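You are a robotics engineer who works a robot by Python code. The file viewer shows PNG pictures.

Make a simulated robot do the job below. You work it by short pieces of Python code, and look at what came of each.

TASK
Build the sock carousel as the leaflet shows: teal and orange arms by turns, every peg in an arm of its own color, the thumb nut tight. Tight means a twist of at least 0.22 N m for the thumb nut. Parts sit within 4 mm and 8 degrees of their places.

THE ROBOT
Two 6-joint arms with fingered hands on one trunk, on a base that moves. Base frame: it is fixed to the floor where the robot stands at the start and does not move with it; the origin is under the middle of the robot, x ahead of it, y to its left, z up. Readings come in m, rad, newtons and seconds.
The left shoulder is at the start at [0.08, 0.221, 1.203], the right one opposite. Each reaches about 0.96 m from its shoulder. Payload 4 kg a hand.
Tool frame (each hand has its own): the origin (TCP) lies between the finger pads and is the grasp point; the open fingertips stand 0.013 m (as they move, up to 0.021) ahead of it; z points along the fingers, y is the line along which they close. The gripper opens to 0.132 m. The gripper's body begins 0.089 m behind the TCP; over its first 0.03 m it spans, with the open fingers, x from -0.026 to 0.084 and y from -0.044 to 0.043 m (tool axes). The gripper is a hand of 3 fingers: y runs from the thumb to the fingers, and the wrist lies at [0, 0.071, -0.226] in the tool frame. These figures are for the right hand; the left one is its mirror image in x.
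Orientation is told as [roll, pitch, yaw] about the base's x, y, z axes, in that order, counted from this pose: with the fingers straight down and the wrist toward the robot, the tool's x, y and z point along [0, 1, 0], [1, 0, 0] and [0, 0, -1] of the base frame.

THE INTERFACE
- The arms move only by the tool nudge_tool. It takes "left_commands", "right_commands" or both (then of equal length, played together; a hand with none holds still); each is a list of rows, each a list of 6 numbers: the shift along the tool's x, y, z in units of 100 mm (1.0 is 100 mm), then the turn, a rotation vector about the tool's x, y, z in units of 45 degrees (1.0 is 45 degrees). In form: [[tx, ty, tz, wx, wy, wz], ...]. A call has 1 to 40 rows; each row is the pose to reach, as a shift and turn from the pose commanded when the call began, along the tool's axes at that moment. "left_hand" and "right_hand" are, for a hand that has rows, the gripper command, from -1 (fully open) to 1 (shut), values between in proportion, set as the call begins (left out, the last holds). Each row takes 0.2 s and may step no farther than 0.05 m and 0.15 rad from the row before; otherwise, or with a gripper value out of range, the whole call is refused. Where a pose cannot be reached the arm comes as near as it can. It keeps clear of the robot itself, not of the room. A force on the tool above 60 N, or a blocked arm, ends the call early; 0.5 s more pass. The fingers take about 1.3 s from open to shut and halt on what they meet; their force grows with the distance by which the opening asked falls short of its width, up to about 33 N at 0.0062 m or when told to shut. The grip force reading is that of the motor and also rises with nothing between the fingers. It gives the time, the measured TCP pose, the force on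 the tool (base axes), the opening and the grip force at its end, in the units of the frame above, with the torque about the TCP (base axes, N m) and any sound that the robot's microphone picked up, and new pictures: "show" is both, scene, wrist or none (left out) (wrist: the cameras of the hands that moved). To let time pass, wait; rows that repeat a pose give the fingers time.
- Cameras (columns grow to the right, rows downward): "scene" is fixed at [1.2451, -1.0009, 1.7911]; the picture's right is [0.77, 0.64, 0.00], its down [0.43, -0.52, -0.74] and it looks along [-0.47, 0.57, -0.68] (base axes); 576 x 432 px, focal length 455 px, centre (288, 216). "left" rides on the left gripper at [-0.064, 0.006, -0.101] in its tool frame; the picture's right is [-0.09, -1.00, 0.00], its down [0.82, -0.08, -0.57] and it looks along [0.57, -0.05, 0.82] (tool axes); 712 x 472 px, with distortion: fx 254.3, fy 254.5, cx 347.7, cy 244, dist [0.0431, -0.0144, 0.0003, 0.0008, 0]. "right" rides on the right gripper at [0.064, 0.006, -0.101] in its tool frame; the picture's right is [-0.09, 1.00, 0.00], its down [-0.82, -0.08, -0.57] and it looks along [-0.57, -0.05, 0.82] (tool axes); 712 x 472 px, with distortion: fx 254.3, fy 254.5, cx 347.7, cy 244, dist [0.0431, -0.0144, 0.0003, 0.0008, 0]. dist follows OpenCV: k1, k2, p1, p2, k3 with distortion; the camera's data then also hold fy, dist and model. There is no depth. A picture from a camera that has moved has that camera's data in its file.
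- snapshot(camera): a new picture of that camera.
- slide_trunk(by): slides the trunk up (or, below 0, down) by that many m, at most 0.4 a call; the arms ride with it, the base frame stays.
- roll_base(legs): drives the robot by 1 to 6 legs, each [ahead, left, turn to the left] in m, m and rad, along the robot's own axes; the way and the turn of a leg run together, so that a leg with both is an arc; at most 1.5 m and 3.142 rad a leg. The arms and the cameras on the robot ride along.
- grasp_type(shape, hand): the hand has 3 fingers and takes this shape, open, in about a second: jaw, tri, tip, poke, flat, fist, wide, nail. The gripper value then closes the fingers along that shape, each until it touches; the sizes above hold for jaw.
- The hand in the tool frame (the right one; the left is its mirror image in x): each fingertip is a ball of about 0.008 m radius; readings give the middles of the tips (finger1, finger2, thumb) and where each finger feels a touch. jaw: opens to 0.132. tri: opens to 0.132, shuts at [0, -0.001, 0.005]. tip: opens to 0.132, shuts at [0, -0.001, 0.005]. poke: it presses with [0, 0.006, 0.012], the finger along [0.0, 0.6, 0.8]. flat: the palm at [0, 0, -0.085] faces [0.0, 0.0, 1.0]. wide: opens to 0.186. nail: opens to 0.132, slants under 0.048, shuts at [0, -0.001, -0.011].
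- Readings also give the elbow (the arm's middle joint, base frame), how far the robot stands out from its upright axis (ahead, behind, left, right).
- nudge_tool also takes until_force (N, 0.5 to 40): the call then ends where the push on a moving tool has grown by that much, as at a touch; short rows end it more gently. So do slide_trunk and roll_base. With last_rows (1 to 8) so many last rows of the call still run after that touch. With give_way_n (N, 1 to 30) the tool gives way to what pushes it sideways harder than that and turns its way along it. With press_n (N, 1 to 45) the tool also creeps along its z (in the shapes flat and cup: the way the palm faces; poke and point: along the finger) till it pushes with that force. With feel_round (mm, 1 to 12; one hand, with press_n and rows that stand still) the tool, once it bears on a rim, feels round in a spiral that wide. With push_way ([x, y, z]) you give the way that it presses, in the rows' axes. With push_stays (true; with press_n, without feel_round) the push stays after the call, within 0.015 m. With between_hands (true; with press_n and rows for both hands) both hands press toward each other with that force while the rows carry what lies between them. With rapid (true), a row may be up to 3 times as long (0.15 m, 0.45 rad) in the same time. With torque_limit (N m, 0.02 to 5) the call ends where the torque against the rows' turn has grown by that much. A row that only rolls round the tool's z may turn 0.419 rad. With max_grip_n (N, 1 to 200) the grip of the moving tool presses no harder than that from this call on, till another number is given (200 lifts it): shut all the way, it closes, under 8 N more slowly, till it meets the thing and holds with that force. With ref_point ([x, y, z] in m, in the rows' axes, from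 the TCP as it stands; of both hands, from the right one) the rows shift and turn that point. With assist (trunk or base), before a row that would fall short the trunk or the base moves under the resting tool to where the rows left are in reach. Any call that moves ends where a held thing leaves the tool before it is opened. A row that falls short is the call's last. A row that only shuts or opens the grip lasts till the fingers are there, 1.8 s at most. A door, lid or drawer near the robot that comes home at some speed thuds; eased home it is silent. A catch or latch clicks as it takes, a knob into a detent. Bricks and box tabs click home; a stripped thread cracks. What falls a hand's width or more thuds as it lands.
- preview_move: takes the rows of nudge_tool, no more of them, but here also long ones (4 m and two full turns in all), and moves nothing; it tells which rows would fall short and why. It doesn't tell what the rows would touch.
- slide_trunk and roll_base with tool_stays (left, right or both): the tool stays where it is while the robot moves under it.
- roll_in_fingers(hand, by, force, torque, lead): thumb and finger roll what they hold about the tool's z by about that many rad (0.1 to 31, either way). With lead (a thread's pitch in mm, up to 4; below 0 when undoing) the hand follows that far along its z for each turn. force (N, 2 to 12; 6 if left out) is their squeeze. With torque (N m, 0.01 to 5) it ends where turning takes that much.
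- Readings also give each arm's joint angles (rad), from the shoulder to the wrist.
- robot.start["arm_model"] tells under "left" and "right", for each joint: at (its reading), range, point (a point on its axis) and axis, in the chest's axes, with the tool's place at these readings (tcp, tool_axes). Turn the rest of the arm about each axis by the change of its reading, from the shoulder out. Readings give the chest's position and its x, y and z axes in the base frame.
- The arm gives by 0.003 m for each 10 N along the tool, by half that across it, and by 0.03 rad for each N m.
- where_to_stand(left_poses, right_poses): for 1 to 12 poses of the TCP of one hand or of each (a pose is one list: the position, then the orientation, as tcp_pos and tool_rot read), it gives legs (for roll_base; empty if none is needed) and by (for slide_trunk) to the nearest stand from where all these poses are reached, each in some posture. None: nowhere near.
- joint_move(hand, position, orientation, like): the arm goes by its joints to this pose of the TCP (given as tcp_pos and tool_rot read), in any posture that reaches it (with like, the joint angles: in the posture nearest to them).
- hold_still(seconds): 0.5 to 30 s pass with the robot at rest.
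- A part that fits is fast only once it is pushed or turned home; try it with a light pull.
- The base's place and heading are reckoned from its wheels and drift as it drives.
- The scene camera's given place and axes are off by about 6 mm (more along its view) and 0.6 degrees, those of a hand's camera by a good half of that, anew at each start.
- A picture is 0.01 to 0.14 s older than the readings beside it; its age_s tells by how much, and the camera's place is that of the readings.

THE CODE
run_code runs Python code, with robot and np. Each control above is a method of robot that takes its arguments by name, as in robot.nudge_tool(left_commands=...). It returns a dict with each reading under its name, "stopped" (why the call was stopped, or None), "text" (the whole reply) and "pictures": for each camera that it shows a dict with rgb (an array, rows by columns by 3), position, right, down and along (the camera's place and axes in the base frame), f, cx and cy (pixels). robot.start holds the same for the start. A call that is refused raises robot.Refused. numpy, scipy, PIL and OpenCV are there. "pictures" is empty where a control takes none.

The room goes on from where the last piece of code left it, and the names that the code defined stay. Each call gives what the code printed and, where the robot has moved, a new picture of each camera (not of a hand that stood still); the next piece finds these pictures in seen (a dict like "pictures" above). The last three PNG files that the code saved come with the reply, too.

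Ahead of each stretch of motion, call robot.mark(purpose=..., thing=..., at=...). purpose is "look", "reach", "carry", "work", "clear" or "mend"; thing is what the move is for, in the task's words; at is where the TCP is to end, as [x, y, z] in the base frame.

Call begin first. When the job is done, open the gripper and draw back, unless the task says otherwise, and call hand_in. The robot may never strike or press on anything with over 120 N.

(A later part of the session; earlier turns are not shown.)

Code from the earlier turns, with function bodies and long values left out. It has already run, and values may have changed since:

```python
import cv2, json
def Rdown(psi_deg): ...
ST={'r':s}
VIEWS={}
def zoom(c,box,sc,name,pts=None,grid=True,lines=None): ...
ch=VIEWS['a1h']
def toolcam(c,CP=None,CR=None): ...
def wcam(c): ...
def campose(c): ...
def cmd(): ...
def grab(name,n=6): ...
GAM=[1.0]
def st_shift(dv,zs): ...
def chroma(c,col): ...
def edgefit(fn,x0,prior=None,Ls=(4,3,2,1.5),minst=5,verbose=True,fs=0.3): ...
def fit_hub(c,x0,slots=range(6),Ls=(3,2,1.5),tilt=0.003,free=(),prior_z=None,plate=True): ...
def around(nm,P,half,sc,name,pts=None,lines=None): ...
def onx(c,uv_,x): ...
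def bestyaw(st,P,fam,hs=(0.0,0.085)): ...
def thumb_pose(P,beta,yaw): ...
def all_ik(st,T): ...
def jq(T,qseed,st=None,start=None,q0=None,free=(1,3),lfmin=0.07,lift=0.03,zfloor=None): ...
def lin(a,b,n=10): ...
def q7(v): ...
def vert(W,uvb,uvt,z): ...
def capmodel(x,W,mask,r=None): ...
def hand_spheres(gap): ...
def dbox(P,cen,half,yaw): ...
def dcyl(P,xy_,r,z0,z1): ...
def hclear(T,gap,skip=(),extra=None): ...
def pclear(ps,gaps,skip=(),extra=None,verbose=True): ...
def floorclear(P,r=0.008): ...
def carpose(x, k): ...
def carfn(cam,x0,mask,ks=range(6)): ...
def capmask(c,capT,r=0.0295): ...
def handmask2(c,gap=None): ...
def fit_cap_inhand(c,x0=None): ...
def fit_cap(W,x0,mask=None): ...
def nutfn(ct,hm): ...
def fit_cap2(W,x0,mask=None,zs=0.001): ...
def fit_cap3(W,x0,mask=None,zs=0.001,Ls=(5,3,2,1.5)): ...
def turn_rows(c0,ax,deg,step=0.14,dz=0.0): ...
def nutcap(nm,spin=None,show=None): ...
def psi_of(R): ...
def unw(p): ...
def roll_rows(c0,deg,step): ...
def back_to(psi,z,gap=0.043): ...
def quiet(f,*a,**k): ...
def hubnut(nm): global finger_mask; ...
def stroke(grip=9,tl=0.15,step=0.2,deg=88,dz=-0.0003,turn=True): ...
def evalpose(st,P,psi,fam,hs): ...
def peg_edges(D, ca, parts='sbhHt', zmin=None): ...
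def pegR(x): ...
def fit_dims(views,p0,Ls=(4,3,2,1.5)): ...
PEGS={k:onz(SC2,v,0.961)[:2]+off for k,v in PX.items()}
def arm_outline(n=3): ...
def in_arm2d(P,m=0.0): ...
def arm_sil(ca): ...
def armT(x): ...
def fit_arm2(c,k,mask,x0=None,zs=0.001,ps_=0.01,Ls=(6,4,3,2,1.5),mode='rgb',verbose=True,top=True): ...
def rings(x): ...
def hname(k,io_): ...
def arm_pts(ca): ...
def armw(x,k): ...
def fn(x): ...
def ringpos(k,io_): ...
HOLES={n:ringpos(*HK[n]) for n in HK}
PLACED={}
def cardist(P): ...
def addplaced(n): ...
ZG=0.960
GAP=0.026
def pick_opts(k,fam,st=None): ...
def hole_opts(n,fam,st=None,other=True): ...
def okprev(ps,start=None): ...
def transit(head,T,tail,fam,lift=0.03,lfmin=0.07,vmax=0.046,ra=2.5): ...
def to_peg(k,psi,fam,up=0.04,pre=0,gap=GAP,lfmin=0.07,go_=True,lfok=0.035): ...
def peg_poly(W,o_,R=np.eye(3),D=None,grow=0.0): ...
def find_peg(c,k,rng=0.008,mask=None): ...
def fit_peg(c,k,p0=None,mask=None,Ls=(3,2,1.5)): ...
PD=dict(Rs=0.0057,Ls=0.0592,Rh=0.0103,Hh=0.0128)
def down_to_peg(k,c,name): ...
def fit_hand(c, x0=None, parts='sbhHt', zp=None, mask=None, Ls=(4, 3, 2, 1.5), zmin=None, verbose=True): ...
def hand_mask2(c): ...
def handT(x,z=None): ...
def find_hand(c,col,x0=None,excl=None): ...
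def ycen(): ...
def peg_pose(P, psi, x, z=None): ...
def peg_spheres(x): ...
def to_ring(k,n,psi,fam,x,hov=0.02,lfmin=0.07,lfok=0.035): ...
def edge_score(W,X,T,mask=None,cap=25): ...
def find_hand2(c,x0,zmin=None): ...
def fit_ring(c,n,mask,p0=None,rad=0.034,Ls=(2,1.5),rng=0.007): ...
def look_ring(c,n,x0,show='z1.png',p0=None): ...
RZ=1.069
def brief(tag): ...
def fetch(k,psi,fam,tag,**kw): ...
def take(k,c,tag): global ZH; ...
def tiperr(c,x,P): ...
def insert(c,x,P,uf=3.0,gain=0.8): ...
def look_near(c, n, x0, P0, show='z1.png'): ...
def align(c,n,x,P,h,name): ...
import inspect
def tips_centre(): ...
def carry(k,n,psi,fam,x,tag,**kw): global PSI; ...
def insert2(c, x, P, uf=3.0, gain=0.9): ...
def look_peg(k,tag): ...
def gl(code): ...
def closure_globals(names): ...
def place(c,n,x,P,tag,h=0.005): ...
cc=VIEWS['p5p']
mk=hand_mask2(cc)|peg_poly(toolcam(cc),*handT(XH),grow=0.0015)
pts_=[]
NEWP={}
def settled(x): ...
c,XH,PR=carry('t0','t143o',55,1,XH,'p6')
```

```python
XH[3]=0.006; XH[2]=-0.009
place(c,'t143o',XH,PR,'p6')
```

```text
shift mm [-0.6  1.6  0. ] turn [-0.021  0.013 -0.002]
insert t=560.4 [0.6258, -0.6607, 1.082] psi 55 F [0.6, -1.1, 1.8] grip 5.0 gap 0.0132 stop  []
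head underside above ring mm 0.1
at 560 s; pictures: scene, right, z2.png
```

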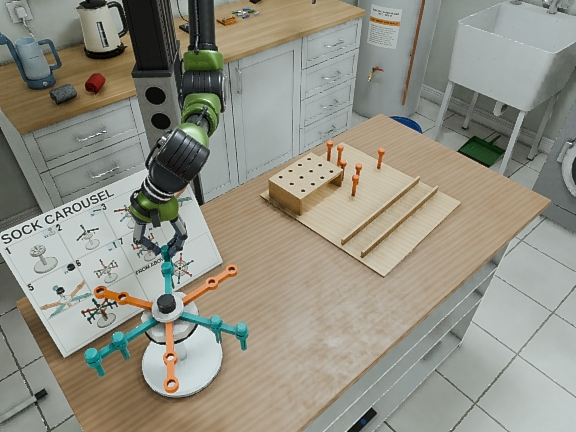

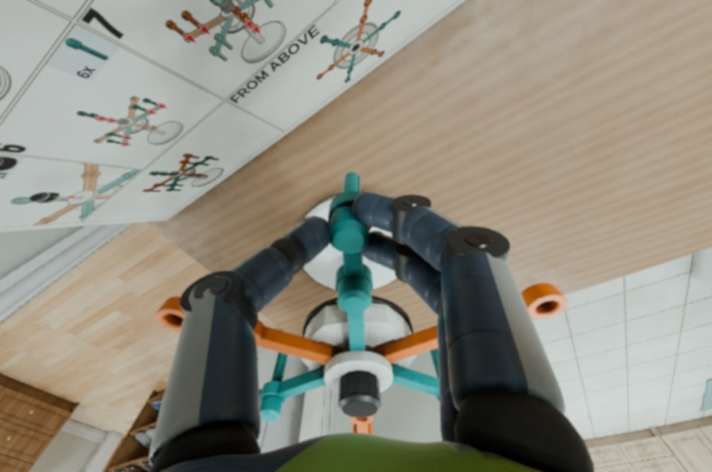

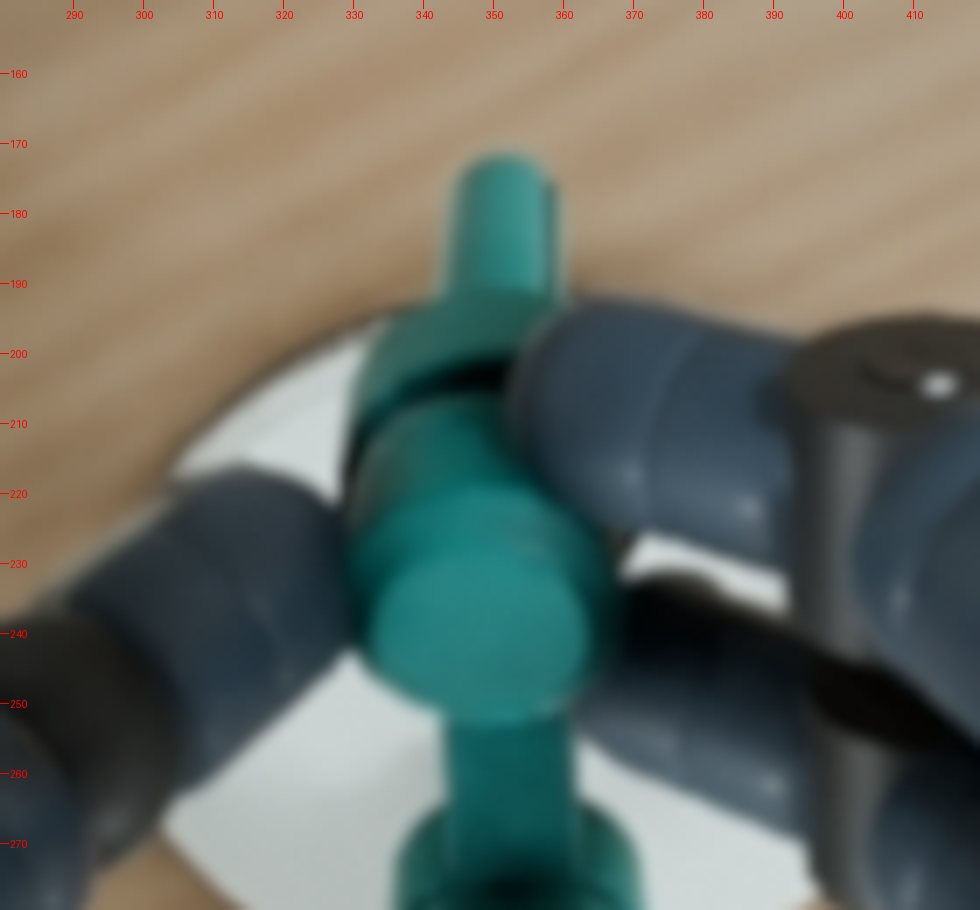

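```python
for k in ('o0','o1','o2','o3','o4','o5'): pick_opts(k,1)
for n in ('o203i','o203o','o83i','o83o'): hole_opts(n,1)
for dv,zs in ((-0.175,1.46),(-0.2,1.50),(-0.225,1.52),(-0.25,1.55)):
    st=st_shift(dv,zs); print('---',dv,zs)
    for n in ('o323i','o323o'): hole_opts(n,1,st)
    for k in ('o4','o5'): pick_opts(k,1,st)
```

```text
o0 142(100) m0.13 o1 8 | 152(110) m0.24 o1 3 | 162(120) m0.34 o1 -1 | 172(130) m0.45 o1 -4 | 182(140) m0.43 o1 -6 | 192(150) m0.41 o1 -5 | 202(160) m0.28 o1 -3
o1 138(100) m0.15 o0 -2 | 148(110) m0.25 o0 -4 | 158(120) m0.36 o0 -5 | 168(130) m0.46 o0 -4 | 178(140) m0.51 o0 -2 | 188(150) m0.45 o0 -2 | 198(160) m0.27 o0 -4
o2 127(90) m0.16 tray 58 | 137(100) m0.25 tray 58 | 147(110) m0.35 tray 58 | 157(120) m0.45 tray 58 | 167(130) m0.54 tray 58 | 177(140) m0.62 tray 58 | 187(150) m0.45 tray 58 | 197(160) m0.26 tray 58
o3 127(100) m0.15 rack -0 | 137(110) m0.26 rack 3 | 147(120) m0.36 rack 6 | 157(130) m0.46 rack 10 | 167(140) m0.55 o4 9 | 177(150) m0.45 o4 4 | 187(160) m0.26 o4 1
o4 116(90) m0.09 o5 8 | 126(100) m0.19 o5 9 | 136(110) m0.29 o3 12 | 146(120) m0.39 o3 8 | 156(130) m0.49 o3 4 | 166(140) m0.57 o3 2 | 176(150) m0.44 o3 1 | 186(160) m0.26 o3 3
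o5 108(90) m0.09 o4 11 | 118(100) m0.19 o4 12 | 128(110) m0.29 o4 9 | 138(120) m0.39 o4 9 | 148(130) m0.49 o4 10 | 158(140) m0.57 o4 13 | 168(150) m0.44 o4 16 | 178(160) m0.26 o4 21
o203i 51(110) m0.18 q4 0.46 lf141 nb8 | 61(120) m0.18 q4 0.64 lf126 nb12 | 71(130) m0.17 q4 0.75 lf109 nb17 | 81(140) m0.15 q4 0.84 lf96 nb22 | 91(150) m0.14 q4 0.90 lf86 nb27 | 101(160) m0.12 q4 0.94 lf78 nb28
o203o 47(110) m0.11 q4 0.54 lf105 nb2 | 57(120) m0.11 q4 0.69 lf105 nb2 | 67(130) m0.10 q4 0.80 lf95 nb5 | 77(140) m0.08 q4 0.88 lf83 nb9 | 87(150) m0.07 q4 0.93 lf74 nb13
o83i 45(90) m0.14 q4 0.72 lf152 nb3 | 55(100) m0.22 q4 0.84 lf136 nb2 | 65(110) m0.30 q4 0.93 lf123 nb2 | 75(120) m0.37 q4 1.01 lf112 nb4 | 85(130) m0.42 q4 1.08 lf102 nb5 | 95(140) m0.41 q4 1.13 lf94 nb3 | 105(150) m0.38 q4 1.18 lf86 nb2 | 115(160) m0.21 q4 1.21 lf79 nb2
o83o 49(90) m0.07 q4 0.95 lf135 nb10 | 59(100) m0.16 q4 1.04 lf126 nb6 | 69(110) m0.24 q4 1.11 lf118 nb3 | 79(120) m0.32 q4 1.18 lf110 nb1 | 89(130) m0.39 q4 1.23 lf103 nb1 | 99(140) m0.46 q4 1.28 lf96 nb4 | 109(150) m0.36 q4 1.32 lf89 nb7 | 119(160) m0.20 q4 1.35 lf82 nb12
--- -0.175 1.46
o323i 61(100) m0.24 q4 0.50 lf142 nb27 | 71(110) m0.30 q4 0.68 lf114 nb28 | 81(120) m0.36 q4 0.80 lf94 nb24 | 91(130) m0.42 q4 0.89 lf76 nb19 | 101(140) m0.47 q4 0.96 lf62 nb14 | 111(150) m0.35 q4 1.02 lf51 nb9 | 121(160) m0.19 q4 1.06 lf42 nb5
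o323o 101(140) m0.36 q4 0.39 lf158 nb4 | 111(150) m0.42 q4 0.55 lf132 nb2 | 121(160) m0.23 q4 0.63 lf119 nb2
o4 140(100) m0.11 o3 10 | 150(110) m0.20 o3 6 | 160(120) m0.28 o3 3 | 170(130) m0.36 o3 1 | 180(140) m0.43 o3 2 | 190(150) m0.35 o3 4 | 200(160) m0.19 o3 5
o5 135(100) m0.09 o4 9 | 145(110) m0.18 o4 9 | 155(120) m0.26 o4 12 | 165(130) m0.34 o4 15 | 175(140) m0.41 o4 19 | 185(150) m0.35 rack 21 | 195(160) m0.19 rack 20
--- -0.2 1.5
o323i 63(100) m0.25 q4 0.53 lf157 nb27 | 73(110) m0.32 q4 0.70 lf127 nb28 | 83(120) m0.38 q4 0.81 lf104 nb23 | 93(130) m0.45 q4 0.90 lf86 nb18 | 103(140) m0.50 q4 0.97 lf72 nb13 | 113(150) m0.37 q4 1.03 lf60 nb9 | 123(160) m0.20 q4 1.06 lf52 nb4
o323o 103(140) m0.41 q4 0.44 lf171 nb4 | 113(150) m0.43 q4 0.58 lf145 nb2 | 123(160) m0.24 q4 0.65 lf130 nb2
o4 132(90) m0.13 o5 11 | 142(100) m0.22 o3 9 | 152(110) m0.31 o3 5 | 162(120) m0.39 o3 2 | 172(130) m0.47 o3 1 | 182(140) m0.54 o3 2 | 192(150) m0.40 o3 4 | 202(160) m0.23 o3 5
o5 126(90) m0.10 o4 10 | 136(100) m0.19 o4 9 | 146(110) m0.28 o4 10 | 156(120) m0.37 o4 12 | 166(130) m0.45 o4 16 | 176(140) m0.52 o4 20 | 186(150) m0.39 rack 21 | 196(160) m0.22 rack 20
--- -0.225 1.52
o323i 55(90) m0.18 q4 0.38 lf183 nb24 | 65(100) m0.24 q4 0.61 lf151 nb28 | 75(110) m0.31 q4 0.75 lf125 nb27 | 85(120) m0.38 q4 0.85 lf104 nb22 | 95(130) m0.45 q4 0.94 lf87 nb17 | 105(140) m0.51 q4 1.01 lf73 nb12 | 115(150) m0.37 q4 1.06 lf63 nb8 | 125(160) m0.20 q4 1.09 lf54 nb4
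o323o 95(130) m0.28 q4 0.31 lf185 nb7 | 105(140) m0.51 q4 0.54 lf162 nb3 | 115(150) m0.43 q4 0.65 lf141 nb2 | 125(160) m0.24 q4 0.71 lf127 nb2
o4 123(80) m0.12 o5 9 | 133(90) m0.20 o5 11 | 143(100) m0.29 o3 8 | 153(110) m0.38 o3 5 | 163(120) m0.47 o3 2 | 173(130) m0.55 o3 1 | 183(140) m0.60 o3 2 | 193(150) m0.43 o3 5 | 203(160) m0.25 o3 4
o5 118(80) m0.08 o4 12 | 128(90) m0.17 o4 9 | 138(100) m0.26 o4 9 | 148(110) m0.35 o4 10 | 158(120) m0.44 o4 13 | 168(130) m0.52 o4 16 | 178(140) m0.59 o4 21 | 188(150) m0.42 rack 21 | 198(160) m0.24 rack 20
--- -0.25 1.55
o323i 57(90) m0.19 q4 0.39 lf186 nb25 | 67(100) m0.26 q4 0.61 lf162 nb29 | 77(110) m0.34 q4 0.75 lf136 nb26 | 87(120) m0.41 q4 0.85 lf115 nb21 | 97(130) m0.48 q4 0.94 lf98 nb16 | 107(140) m0.54 q4 1.00 lf85 nb11 | 117(150) m0.38 q4 1.05 lf75 nb7 | 127(160) m0.21 q4 1.09 lf67 nb3
o323o 97(130) m0.30 q4 0.33 lf187 nb6 | 107(140) m0.51 q4 0.55 lf171 nb3 | 117(150) m0.44 q4 0.65 lf152 nb2 | 127(160) m0.25 q4 0.72 lf139 nb2
o4 145(100) m0.40 o3 8 | 155(110) m0.48 o3 4 | 165(120) m0.57 o3 2 | 175(130) m0.65 o3 1 | 185(140) m0.66 o3 3 | 195(150) m0.47 o3 5 | 205(160) m0.28 o3 4
o5 130(90) m0.27 o4 9 | 140(100) m0.36 o4 9 | 150(110) m0.45 o4 10 | 160(120) m0.53 o4 13 | 170(130) m0.62 o4 17 | 180(140) m0.64 o4 21 | 190(150) m0.46 rack 21 | 200(160) m0.27 rack 20
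at 560 s; pictures: none, as the robot has not moved
```

```python
c=fetch('o0',141,1,'p7')
```

```text
rows 22 min clear ('o0', np.float64(0.02330799393100233))
check n=22 err=0.0000 margin=0.18 leaflet=0.045 dq=0.12 qend=[-0.18 -0.09  1.85 -0.71 -1.75 -1.66]
hover t=566.2 [0.5588, 0.0345, 0.9988] psi 141 F [1.0, 0.2, 0.5] grip 0.1 gap 0.026 stop  []
fit n=62 med=0.15 in=1.00
peg [0.5552 0.0351] vs map mm [-1.7  1.9]
at 566 s; pictures: scene, right, z2.png
```

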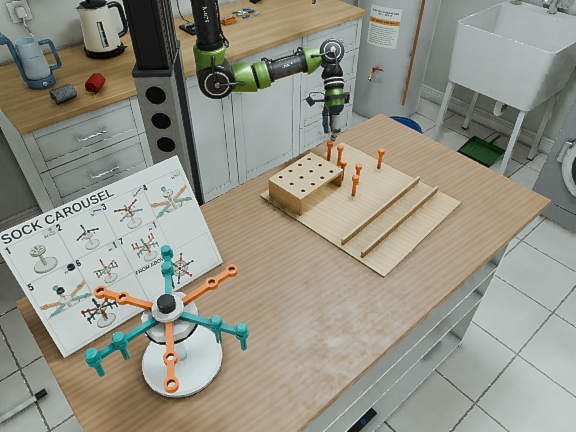

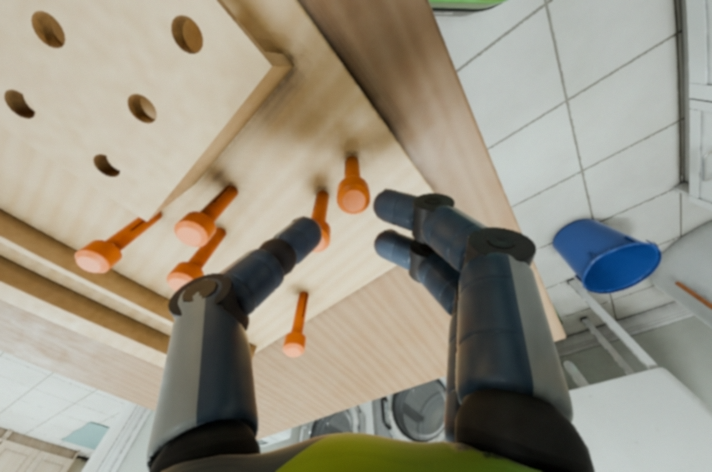

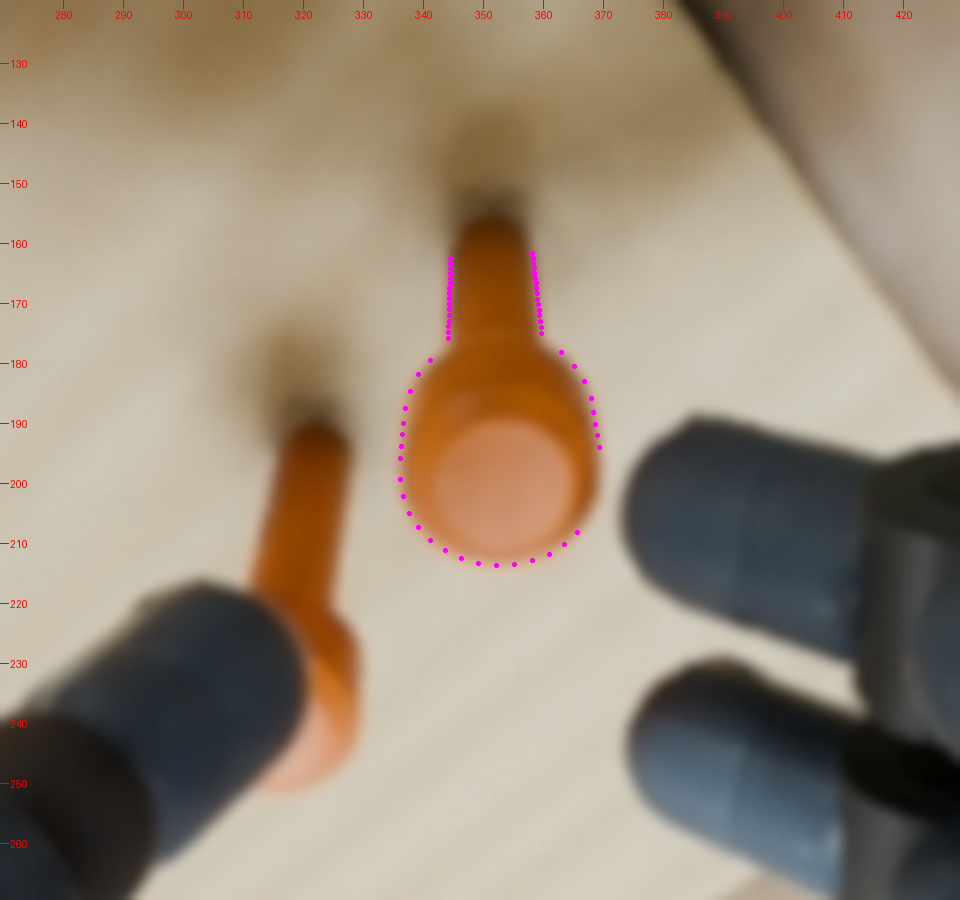

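```python
p=fit_peg(c,'o1'); print('o1',p.round(4),((p-PEGS['o1'])*1e3).round(1),np.linalg.norm(p-PEGS['o0']))
if np.linalg.norm(p-PEGS['o1'])<0.004: PEGS['o1']=p
R=Rdown(psi_of(cmd()[1])); print(cmd()[0],c['read'][0],campose(c)[0].round(4),hclear((np.r_[PEGS['o0'],ZG]-R@ycen(),R),GAP,skip=('o0',))[:3])
XH=take('o0',c,'p7'); print(tips_centre())
```

```text
fit n=44 med=0.10 in=1.00
o1 [0.5951 0.0385] [-1.2  1.9] 0.03999974640640555
[0.5585 0.0341 0.9983] [0.5588 0.0345 0.9988] [0.5581 0.0337 0.9978] [('o1', np.float64(0.009757896650230191)), ('rack', np.float64(0.05130798872383487)), ('o3', np.float64(0.05548256521093255))]
down t=567.7 [0.5572, 0.0315, 0.9594] psi 141 F [-0.7, -0.7, 0.6] grip 0.0 gap 0.026 stop  []
fit n=63 med=0.19 in=1.00
peg [0.5564 0.0353] error in tool mm [-0.9 -0.8] clear ('o1', np.float64(0.00975789665023026))
grip t=569.1 [0.5574, 0.0315, 0.9594] psi 141 F [0.1, 0.3, 0.6] grip 5.2 gap 0.0148 stop  []
[[0.0119, 0.0147, 0.0044], [-0.0116, 0.0151, 0.004], [-0.0008, -0.0154, 0.0042]] [[0.0067, 0.0084, 0.005], [-0.0077, 0.0108, 0.0051], [-0.0001, -0.0085, 0.0042]]
fit n=51 med=0.25 in=0.96
ZH 0.0116 [-0.0016  0.0013  0.0312  0.0091] tip [-0.001  -0.0005  0.0708]
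(array([-0.0001,  0.002 ]), np.float64(0.017436220463113578))
at 569 s; pictures: scene, right, z1.png
```

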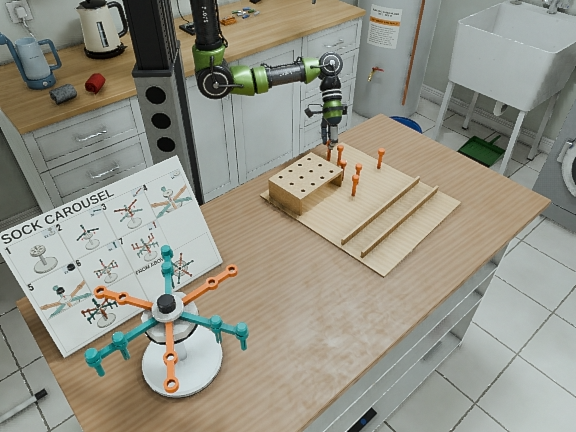

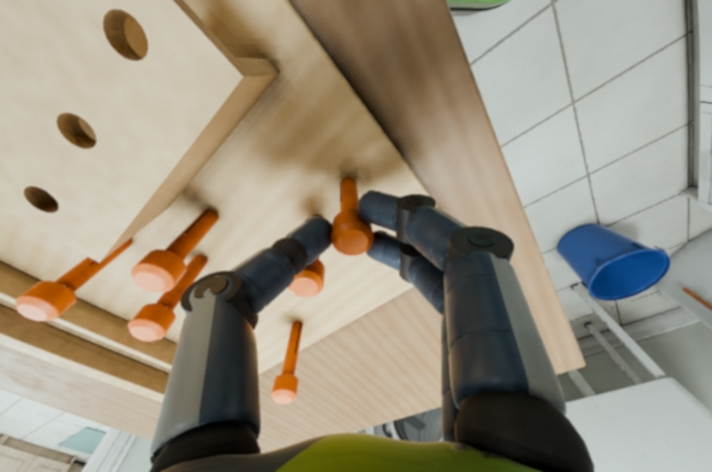

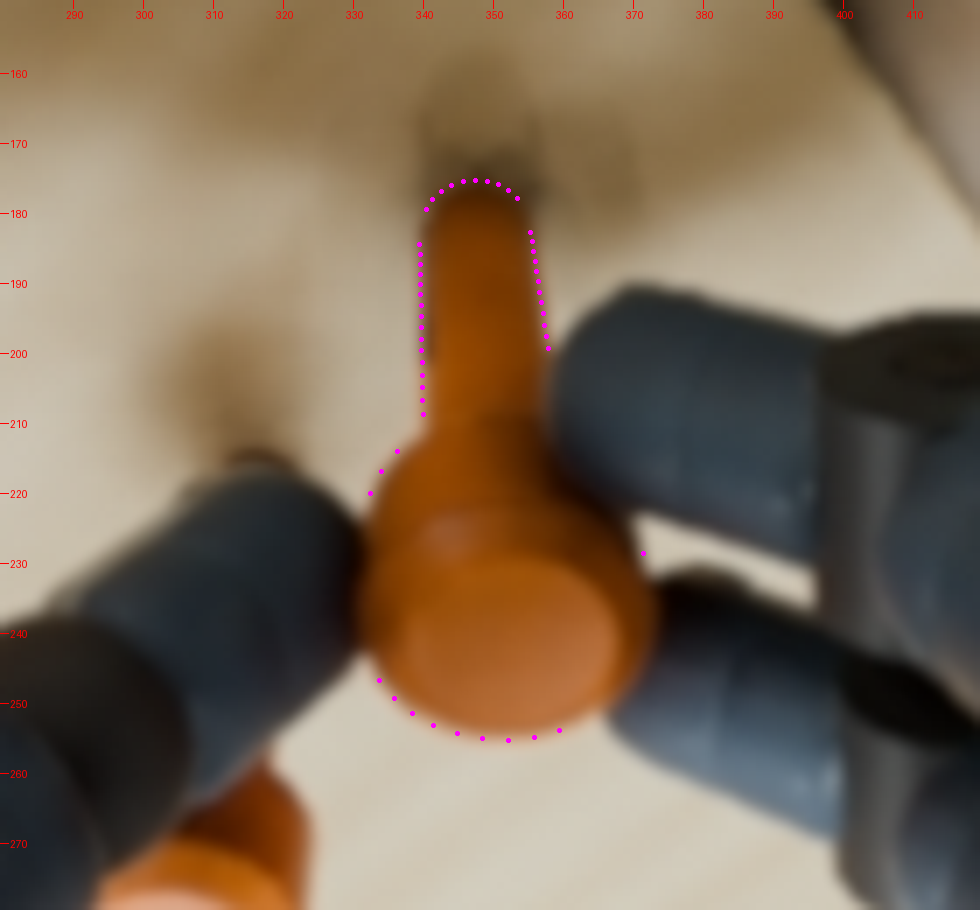

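```python
ZH=0.011
c,XH,PR=carry('o0','o203o',60,1,XH,'p7')
```

```text
rows 28 first [('tray', 9), ('o1', 23), ('o1', 23), ('o1', 41), ('o1', 58)] min clear ('car', np.float64(0.014999999999999908))
check n=28 err=0.0001 margin=0.09 leaflet=0.105 dq=0.12 qend=[ 1.77  0.84  0.93 -0.59 -1.43 -2.08]
hover t=576.1 [0.6054, -0.8119, 1.1509] psi 60 F [-0.3, -0.2, -0.1] grip 7.7 gap 0.0138 stop  []
tips centre mm [-0.8  1.4] 16.8
fit n=41 med=0.27 in=0.71
fit n=47 med=0.34 in=0.68
peg [-0.0011  0.0019 -0.0165  0.0668] lean [ 38. -59.] mrad; ring-map mm [-2.5 -0.3] tip-ring mm [-0.3  5.  12.5]
at 576 s; pictures: scene, right, z1.png
```

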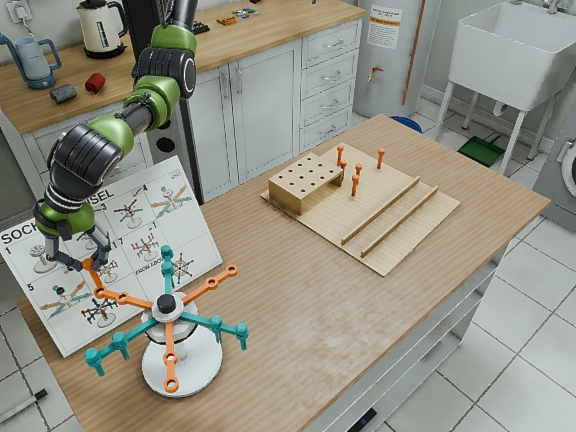

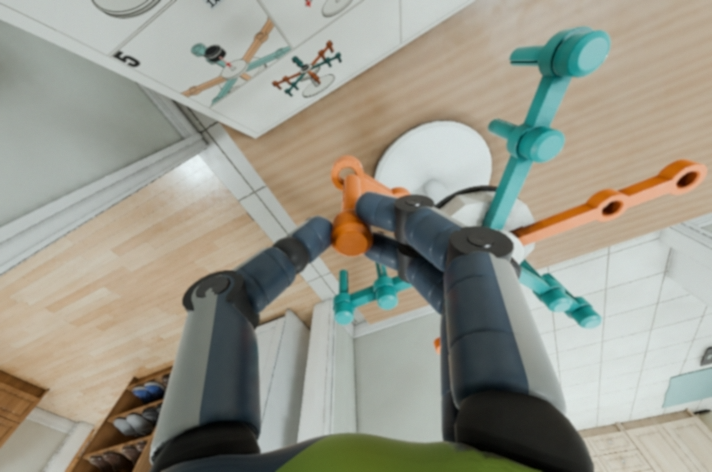

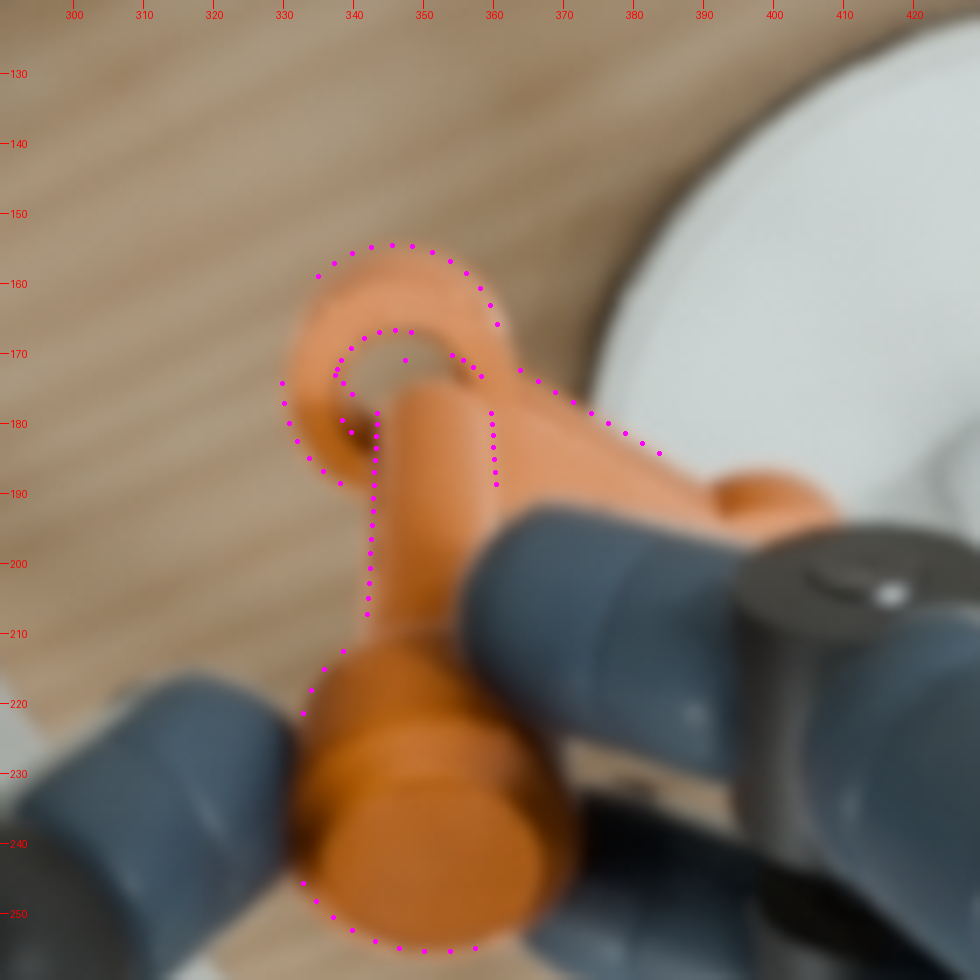

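```python
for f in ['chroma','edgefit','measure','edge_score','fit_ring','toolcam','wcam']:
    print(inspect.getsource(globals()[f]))
ch=chroma(c,'o'); zoom(ch,(290,120,430,260),7,'z2.png')
```

```text
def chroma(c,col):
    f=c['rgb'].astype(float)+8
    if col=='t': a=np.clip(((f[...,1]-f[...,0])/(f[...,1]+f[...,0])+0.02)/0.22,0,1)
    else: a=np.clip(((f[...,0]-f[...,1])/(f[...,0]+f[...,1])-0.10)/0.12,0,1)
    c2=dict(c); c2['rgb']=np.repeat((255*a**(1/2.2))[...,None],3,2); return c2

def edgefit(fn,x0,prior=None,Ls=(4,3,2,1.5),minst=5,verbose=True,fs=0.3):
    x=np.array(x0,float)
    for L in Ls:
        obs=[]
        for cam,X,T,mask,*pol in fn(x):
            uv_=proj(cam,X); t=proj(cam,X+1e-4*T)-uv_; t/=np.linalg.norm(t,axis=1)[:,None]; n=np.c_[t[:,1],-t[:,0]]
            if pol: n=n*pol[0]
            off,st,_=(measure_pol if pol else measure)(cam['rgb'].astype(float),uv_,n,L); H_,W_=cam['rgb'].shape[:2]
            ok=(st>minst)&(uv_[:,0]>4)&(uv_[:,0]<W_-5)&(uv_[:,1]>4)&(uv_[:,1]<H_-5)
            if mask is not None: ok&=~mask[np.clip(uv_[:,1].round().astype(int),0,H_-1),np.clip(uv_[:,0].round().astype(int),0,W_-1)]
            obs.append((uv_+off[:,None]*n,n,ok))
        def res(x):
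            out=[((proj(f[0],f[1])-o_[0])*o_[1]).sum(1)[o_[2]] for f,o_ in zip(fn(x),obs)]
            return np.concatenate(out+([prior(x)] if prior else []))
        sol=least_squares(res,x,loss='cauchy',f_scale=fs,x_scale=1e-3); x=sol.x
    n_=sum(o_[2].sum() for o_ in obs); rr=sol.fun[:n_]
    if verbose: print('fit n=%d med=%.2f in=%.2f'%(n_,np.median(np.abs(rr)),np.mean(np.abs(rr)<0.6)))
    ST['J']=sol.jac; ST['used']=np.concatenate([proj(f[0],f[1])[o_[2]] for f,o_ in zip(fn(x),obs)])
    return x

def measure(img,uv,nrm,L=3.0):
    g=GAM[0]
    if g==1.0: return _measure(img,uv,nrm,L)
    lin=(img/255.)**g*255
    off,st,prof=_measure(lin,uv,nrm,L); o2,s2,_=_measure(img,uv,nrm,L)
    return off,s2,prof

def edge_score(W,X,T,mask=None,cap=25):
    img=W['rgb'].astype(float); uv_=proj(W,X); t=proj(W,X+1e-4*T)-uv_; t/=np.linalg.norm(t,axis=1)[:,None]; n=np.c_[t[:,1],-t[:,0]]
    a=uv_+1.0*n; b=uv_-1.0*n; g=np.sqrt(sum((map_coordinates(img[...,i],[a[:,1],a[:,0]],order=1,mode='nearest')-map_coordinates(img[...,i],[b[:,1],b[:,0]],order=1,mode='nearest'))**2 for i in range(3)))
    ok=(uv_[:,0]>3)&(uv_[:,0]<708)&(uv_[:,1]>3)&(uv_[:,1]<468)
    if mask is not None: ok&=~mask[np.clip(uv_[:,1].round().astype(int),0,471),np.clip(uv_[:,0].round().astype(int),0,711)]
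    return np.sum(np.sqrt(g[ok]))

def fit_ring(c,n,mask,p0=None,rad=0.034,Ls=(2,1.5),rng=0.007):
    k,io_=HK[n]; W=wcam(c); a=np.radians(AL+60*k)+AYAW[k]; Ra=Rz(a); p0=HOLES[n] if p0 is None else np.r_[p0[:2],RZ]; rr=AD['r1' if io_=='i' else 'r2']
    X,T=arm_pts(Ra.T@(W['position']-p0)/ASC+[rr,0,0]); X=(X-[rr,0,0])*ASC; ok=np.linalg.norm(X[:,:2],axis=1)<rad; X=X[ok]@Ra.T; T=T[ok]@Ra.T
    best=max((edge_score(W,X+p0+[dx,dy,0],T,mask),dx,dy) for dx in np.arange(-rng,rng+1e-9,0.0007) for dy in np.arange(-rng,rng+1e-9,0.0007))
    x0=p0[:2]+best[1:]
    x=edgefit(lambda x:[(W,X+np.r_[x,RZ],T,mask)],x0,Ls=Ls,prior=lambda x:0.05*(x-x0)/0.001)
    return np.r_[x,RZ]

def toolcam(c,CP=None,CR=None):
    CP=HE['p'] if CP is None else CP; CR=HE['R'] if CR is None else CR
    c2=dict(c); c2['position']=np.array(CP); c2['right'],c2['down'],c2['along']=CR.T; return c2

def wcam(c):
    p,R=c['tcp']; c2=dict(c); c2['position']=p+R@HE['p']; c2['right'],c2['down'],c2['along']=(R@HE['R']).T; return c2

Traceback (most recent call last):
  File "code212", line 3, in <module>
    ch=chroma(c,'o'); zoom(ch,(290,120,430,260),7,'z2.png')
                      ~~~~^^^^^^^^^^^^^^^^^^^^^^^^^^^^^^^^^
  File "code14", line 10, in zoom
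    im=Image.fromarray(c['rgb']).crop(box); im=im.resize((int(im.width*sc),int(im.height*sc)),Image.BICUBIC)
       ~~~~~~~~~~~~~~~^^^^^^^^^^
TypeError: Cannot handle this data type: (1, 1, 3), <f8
at 576 s; pictures: none, as the robot has not moved
```

```python
print(GAM)
def oview(c,wl=0.35):
    g=GAM[0] if GAM[0]!=1.0 else 2.2
    L_=(c['rgb']/255.)**2.2; f=np.clip((L_[...,0]-2.12*L_[...,1]+1.12*L_[...,2]+0.03)*3.0,0,1); lum=L_.mean(2)*wl
    c2=dict(c); c2['rgb']=(255*np.stack([f,f,lum],2)**(1/(GAM[0]))).astype(np.uint8); return c2
co=oview(c)
x0=settled(XH); x0[0]=tips_centre()[0][0]-0.0006
x,P=look_ring(co,'o203o',x0,show='z2.png')
zoom(c,(290,120,430,260),7,'z1.png',pts=ST['used'])
```

```text
[2.2]
fit n=42 med=0.34 in=0.60
fit n=55 med=0.24 in=0.89
peg [-0.0017  0.0013  0.0081  0.014 ] lean [  5. -11.] mrad; ring-map mm [-1.7  0. ] tip-ring mm [ 1.3  1.1 12.3]
at 576 s; pictures: z2.png, z1.png
```

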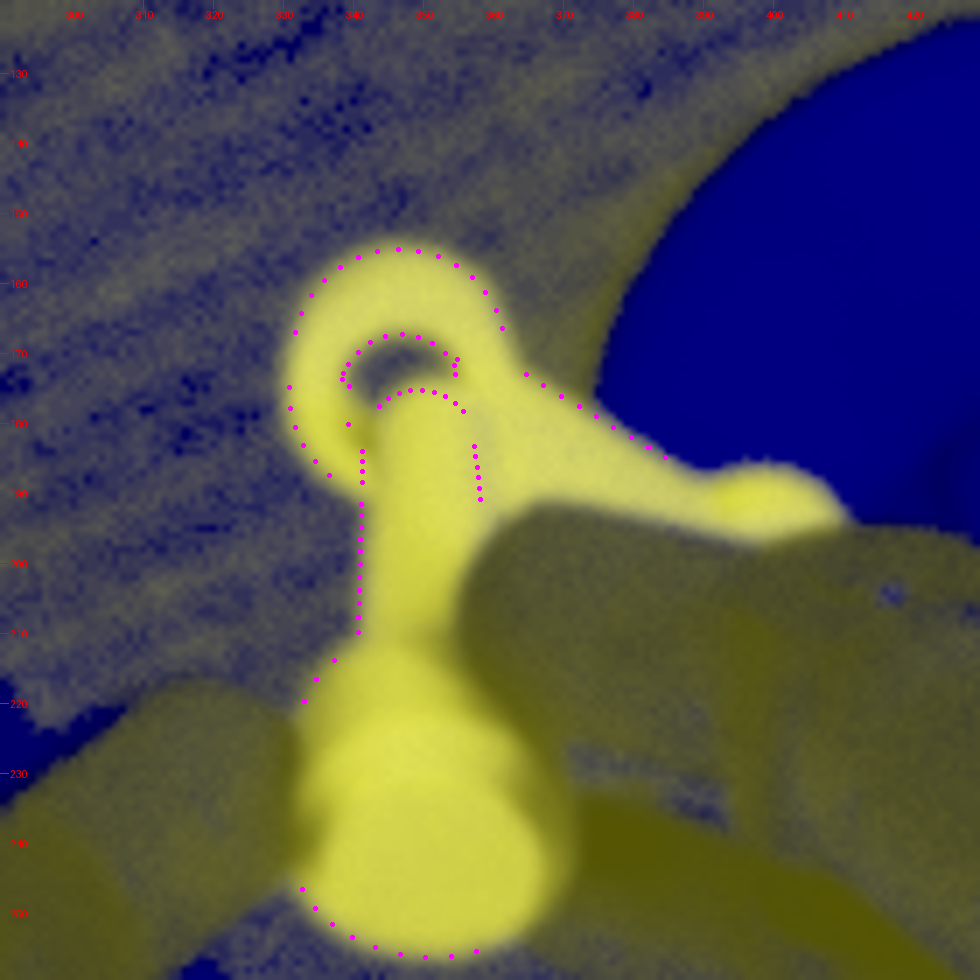

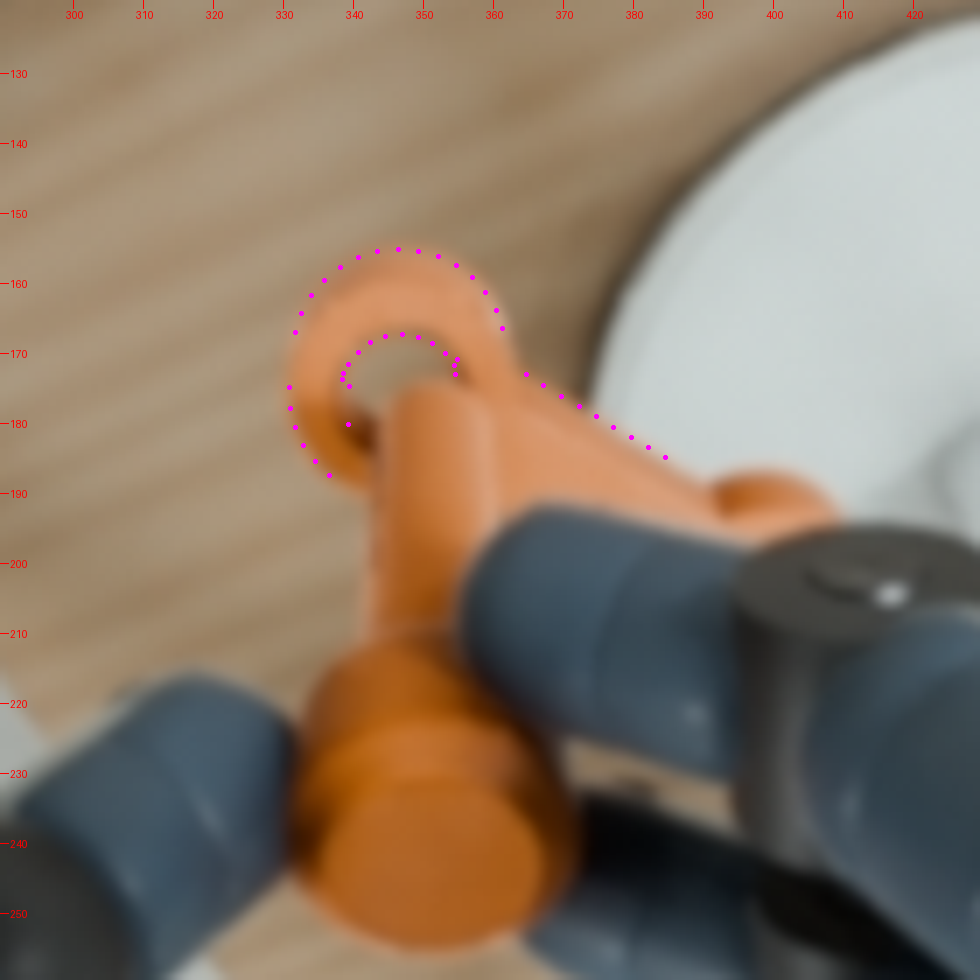

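```python
def fit_hand_o(c,x0,Ls=(2.5,2,1.5),fixy=False):
    co=oview(c,0.0); ct=toolcam(c); cto=toolcam(co); hm=hand_mask2(c); o_,R=handT(x0)
    X,T=peg_edges(PD,R.T@(ct['position']-o_),'sbhHt'); X2,T2=peg_edges(PD,R.T@(ct['position']-o_),'sbHt')
    # the orange-only picture counts where its edge is strong
    f=(co['rgb'][...,0]/255.)**2.2; gy,gx=np.gradient(cv2.GaussianBlur(f,(0,0),0.7)); strong=cv2.dilate((np.hypot(gx,gy)>0.07).astype(np.uint8),np.ones((3,3),np.uint8))>0
    x0=np.array(x0,float)
    def fn(x):
        o_,R=handT(x); return [(ct,X@R.T+o_,T@R.T,hm|strong),(cto,X2@R.T+o_,T2@R.T,hm|~strong)]
    return edgefit(fn,x0,Ls=Ls,prior=lambda x:0.15*(x-x0)/[0.0006,0.0006,0.03,0.03],minst=7)
import cv2
for t0_ in (-0.02,0.0,0.02):
    x=fit_hand_o(c,np.r_[-0.0014,0.0014,t0_,0.01]); print(x.round(4),(tiperr(c,x,P)[0]*1e3).round(1))
    if t0_==0.0: XH=x; zoom(c,(290,120,430,260),7,'z1.png',pts=ST['used'])
PR=P
```

```text
fit n=40 med=0.21 in=0.85
[-0.0016  0.0013 -0.0243  0.0254] [ 1.5  3.1 12.4]
fit n=41 med=0.24 in=0.80
[-0.0016  0.0013 -0.0195  0.0241] [ 1.4  2.8 12.4]
fit n=42 med=0.21 in=0.81
[-0.0016  0.0013 -0.02    0.0234] [ 1.4  2.8 12.4]
at 576 s; pictures: z1.png
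```

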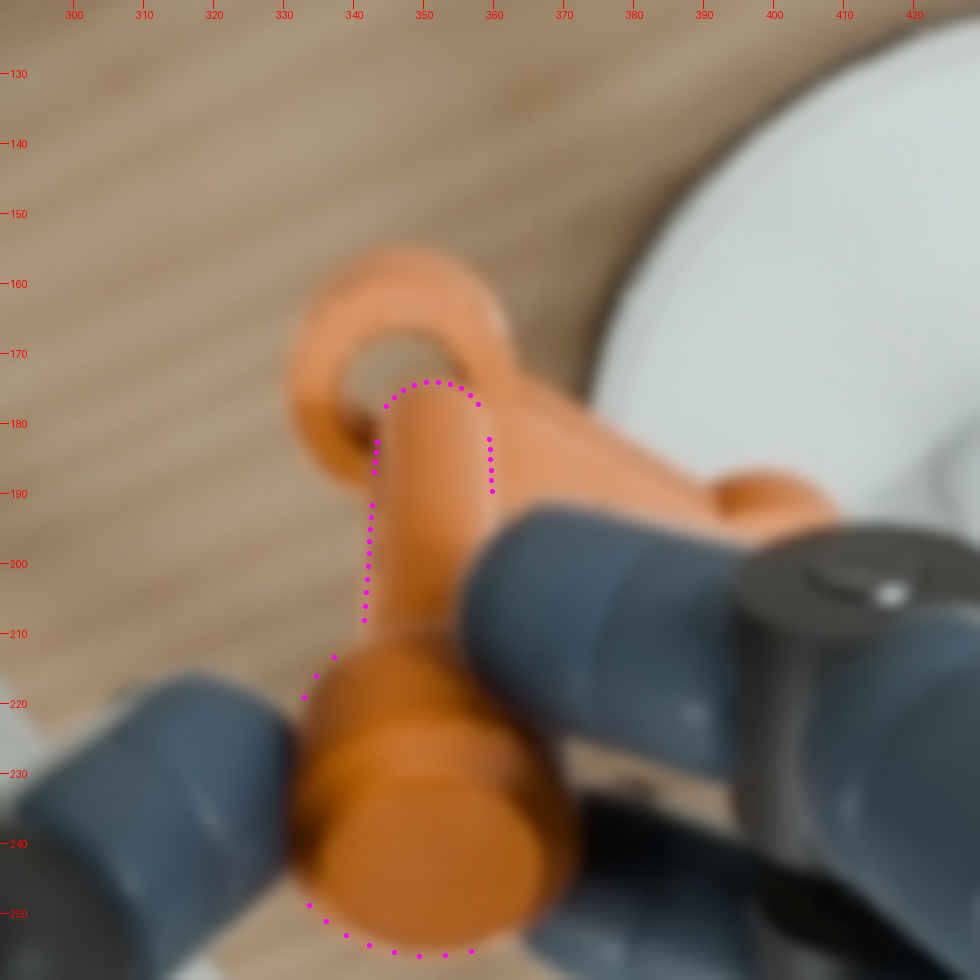

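```python
_look_ring=look_ring; _look_near=look_near
def ringmask(c,x,g):
    mk=hand_mask2(c)|peg_poly(toolcam(c),*handT(x),grow=g)
    for m_,P in PLACED.items(): mk=mk|peg_poly(wcam(c),P,grow=0.002)
    return mk
def look_ring(c,n,x0,show='z1.png',p0=None):
    if n[0]=='t': return _look_ring(c,n,x0,show,p0)
    xs=[quiet(fit_hand_o,c,np.r_[x0[0]-0.0005,0.0013,t_,0.01]) for t_ in (-0.02,0.005,0.03)]
    print('starts',[x.round(4) for x in xs]); x=fit_hand_o(c,np.median(xs,0),Ls=(1.5,1.5)); U1=ST['used']
    P=fit_ring(oview(c),n,ringmask(c,x,0.0015),p0=p0); U2=ST['used']; e,lean=tiperr(c,x,P)
    print('peg',x.round(4),'lean',(lean*1e3).round(0),'ring-map mm',((P-HOLES[n])[:2]*1e3).round(1),'tip-ring mm',(e*1e3).round(1))
    if show: zoom(c,(290,120,430,260),7,show,pts=np.r_[U1,U2])
    return x,P
def look_near(c,n,x0,P0,show='z1.png'):
    if n[0]=='t': return _look_near(c,n,x0,P0,show)
    xs=[quiet(fit_hand_o,c,np.r_[x0[0],x0[1],t_,x0[3]]) for t_ in (x0[2],-0.015,0.025)]
    print('starts',[x.round(4) for x in xs]); x=fit_hand_o(c,np.median(xs,0),Ls=(1.5,1.5)); U1=ST['used']; x[0]=x0[0]; x[3]=x0[3]
    P=fit_ring(oview(c),n,ringmask(c,x,0.001),p0=P0,rng=0.0021); U2=ST['used']; e,lean=tiperr(c,x,P)
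    print('peg',x.round(4),'lean',(lean*1e3).round(0),'ring moved mm',((P-P0)[:2]*1e3).round(1),'tip-ring mm',(e*1e3).round(1))
    if show: zoom(c,(290,120,430,260),7,show,pts=np.r_[U1,U2])
    return x,P
XH[3]=0.02
c,x1,P=align(c,'o203o',XH,PR,0.005,'p7q')
```

```text
near t=577.5 [0.6039, -0.8121, 1.1433] psi 60 F [-0.5, -0.5, -0.3] grip 7.1 gap 0.0138 stop  []
starts [array([-0.0016,  0.0014, -0.0225,  0.0225]), array([-0.0016,  0.0015, -0.0219,  0.0227]), array([-0.0016,  0.0014, -0.0199,  0.0225])]
fit n=41 med=0.21 in=0.85
fit n=54 med=0.27 in=0.78
peg [-0.0016  0.0014 -0.0228  0.02  ] lean [-5. -4.] ring moved mm [-0.8  0.2] tip-ring mm [1.2 0.2 5. ]
at 578 s; pictures: scene, right, z1.png
```

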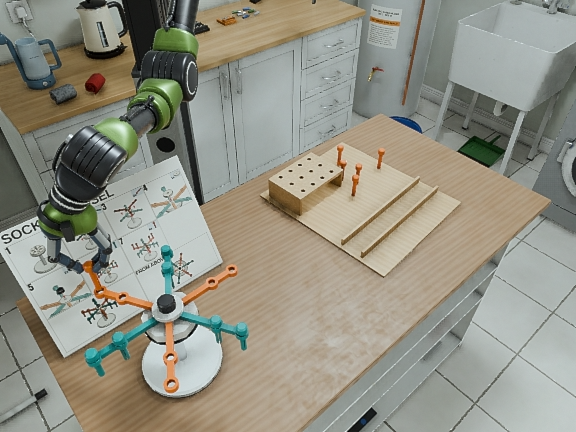

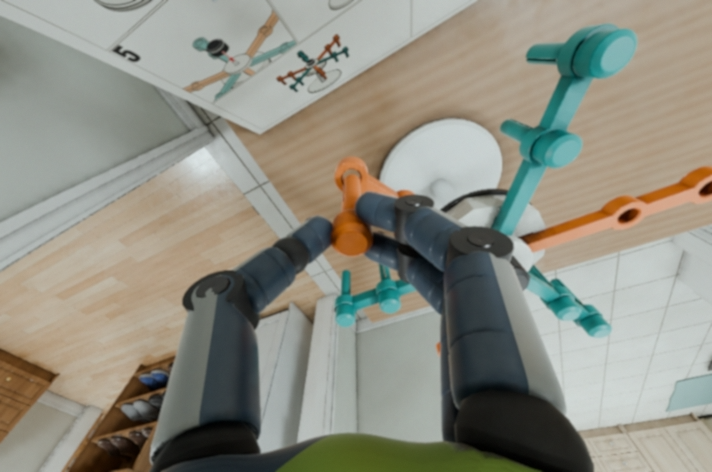

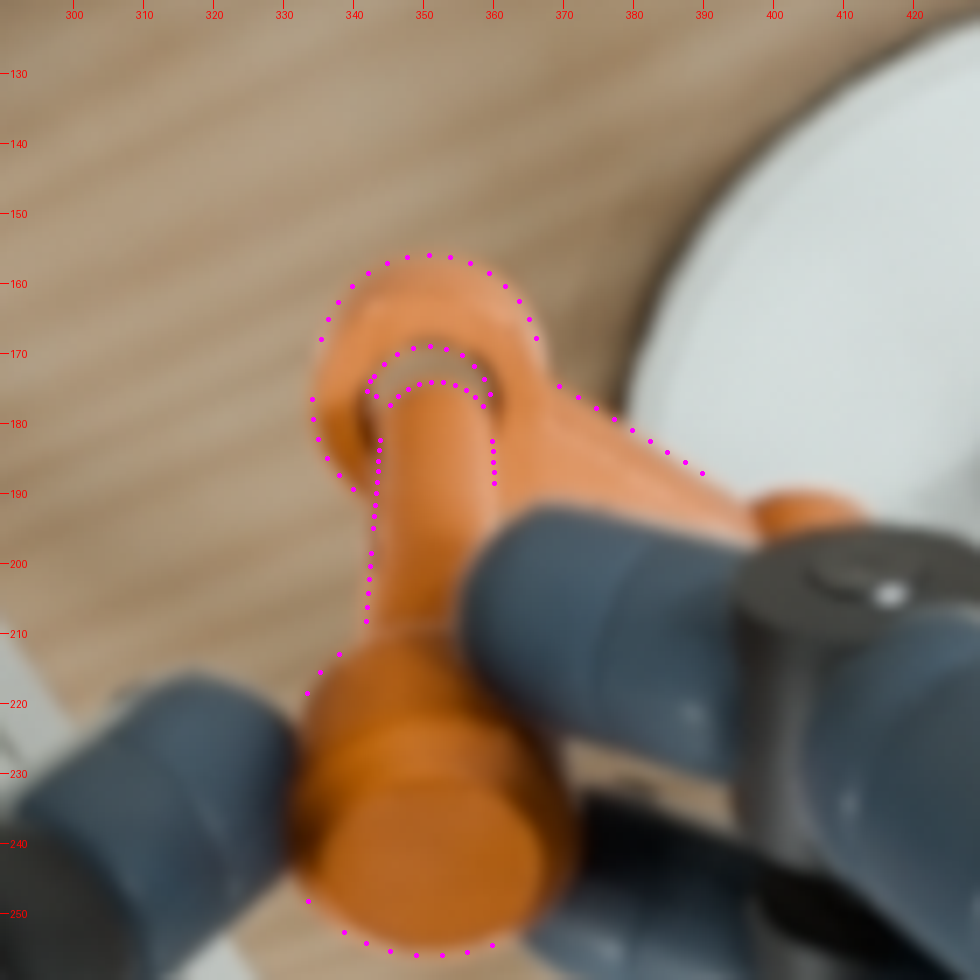

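```python
def finish(c,n,xa,P,tag):
    dz=insert2(c,xa,P); c=grab(tag+'s'); zoom(c,(280,150,420,280),7,'z2.png')
    assert dz<0.0035,'not seated'
    HOLES[n]=np.r_[P[:2],RZ]; addplaced(n)
xa=x1.copy(); xa[2]+=0.006
finish(c,'o203o',xa,P,'p7')
```

```text
shift mm [-0.8  0.   0. ] turn [ 0.001  0.002 -0.002]
insert t=581.9 [0.6029, -0.8124, 1.0826] psi 60 F [-0.3, 0.5, 0.0] grip 6.5 gap 0.0139 stop stopped in row 19 (right hand): the forc []
head underside above ring mm 2.6
at 582 s; pictures: scene, right, z2.png
```

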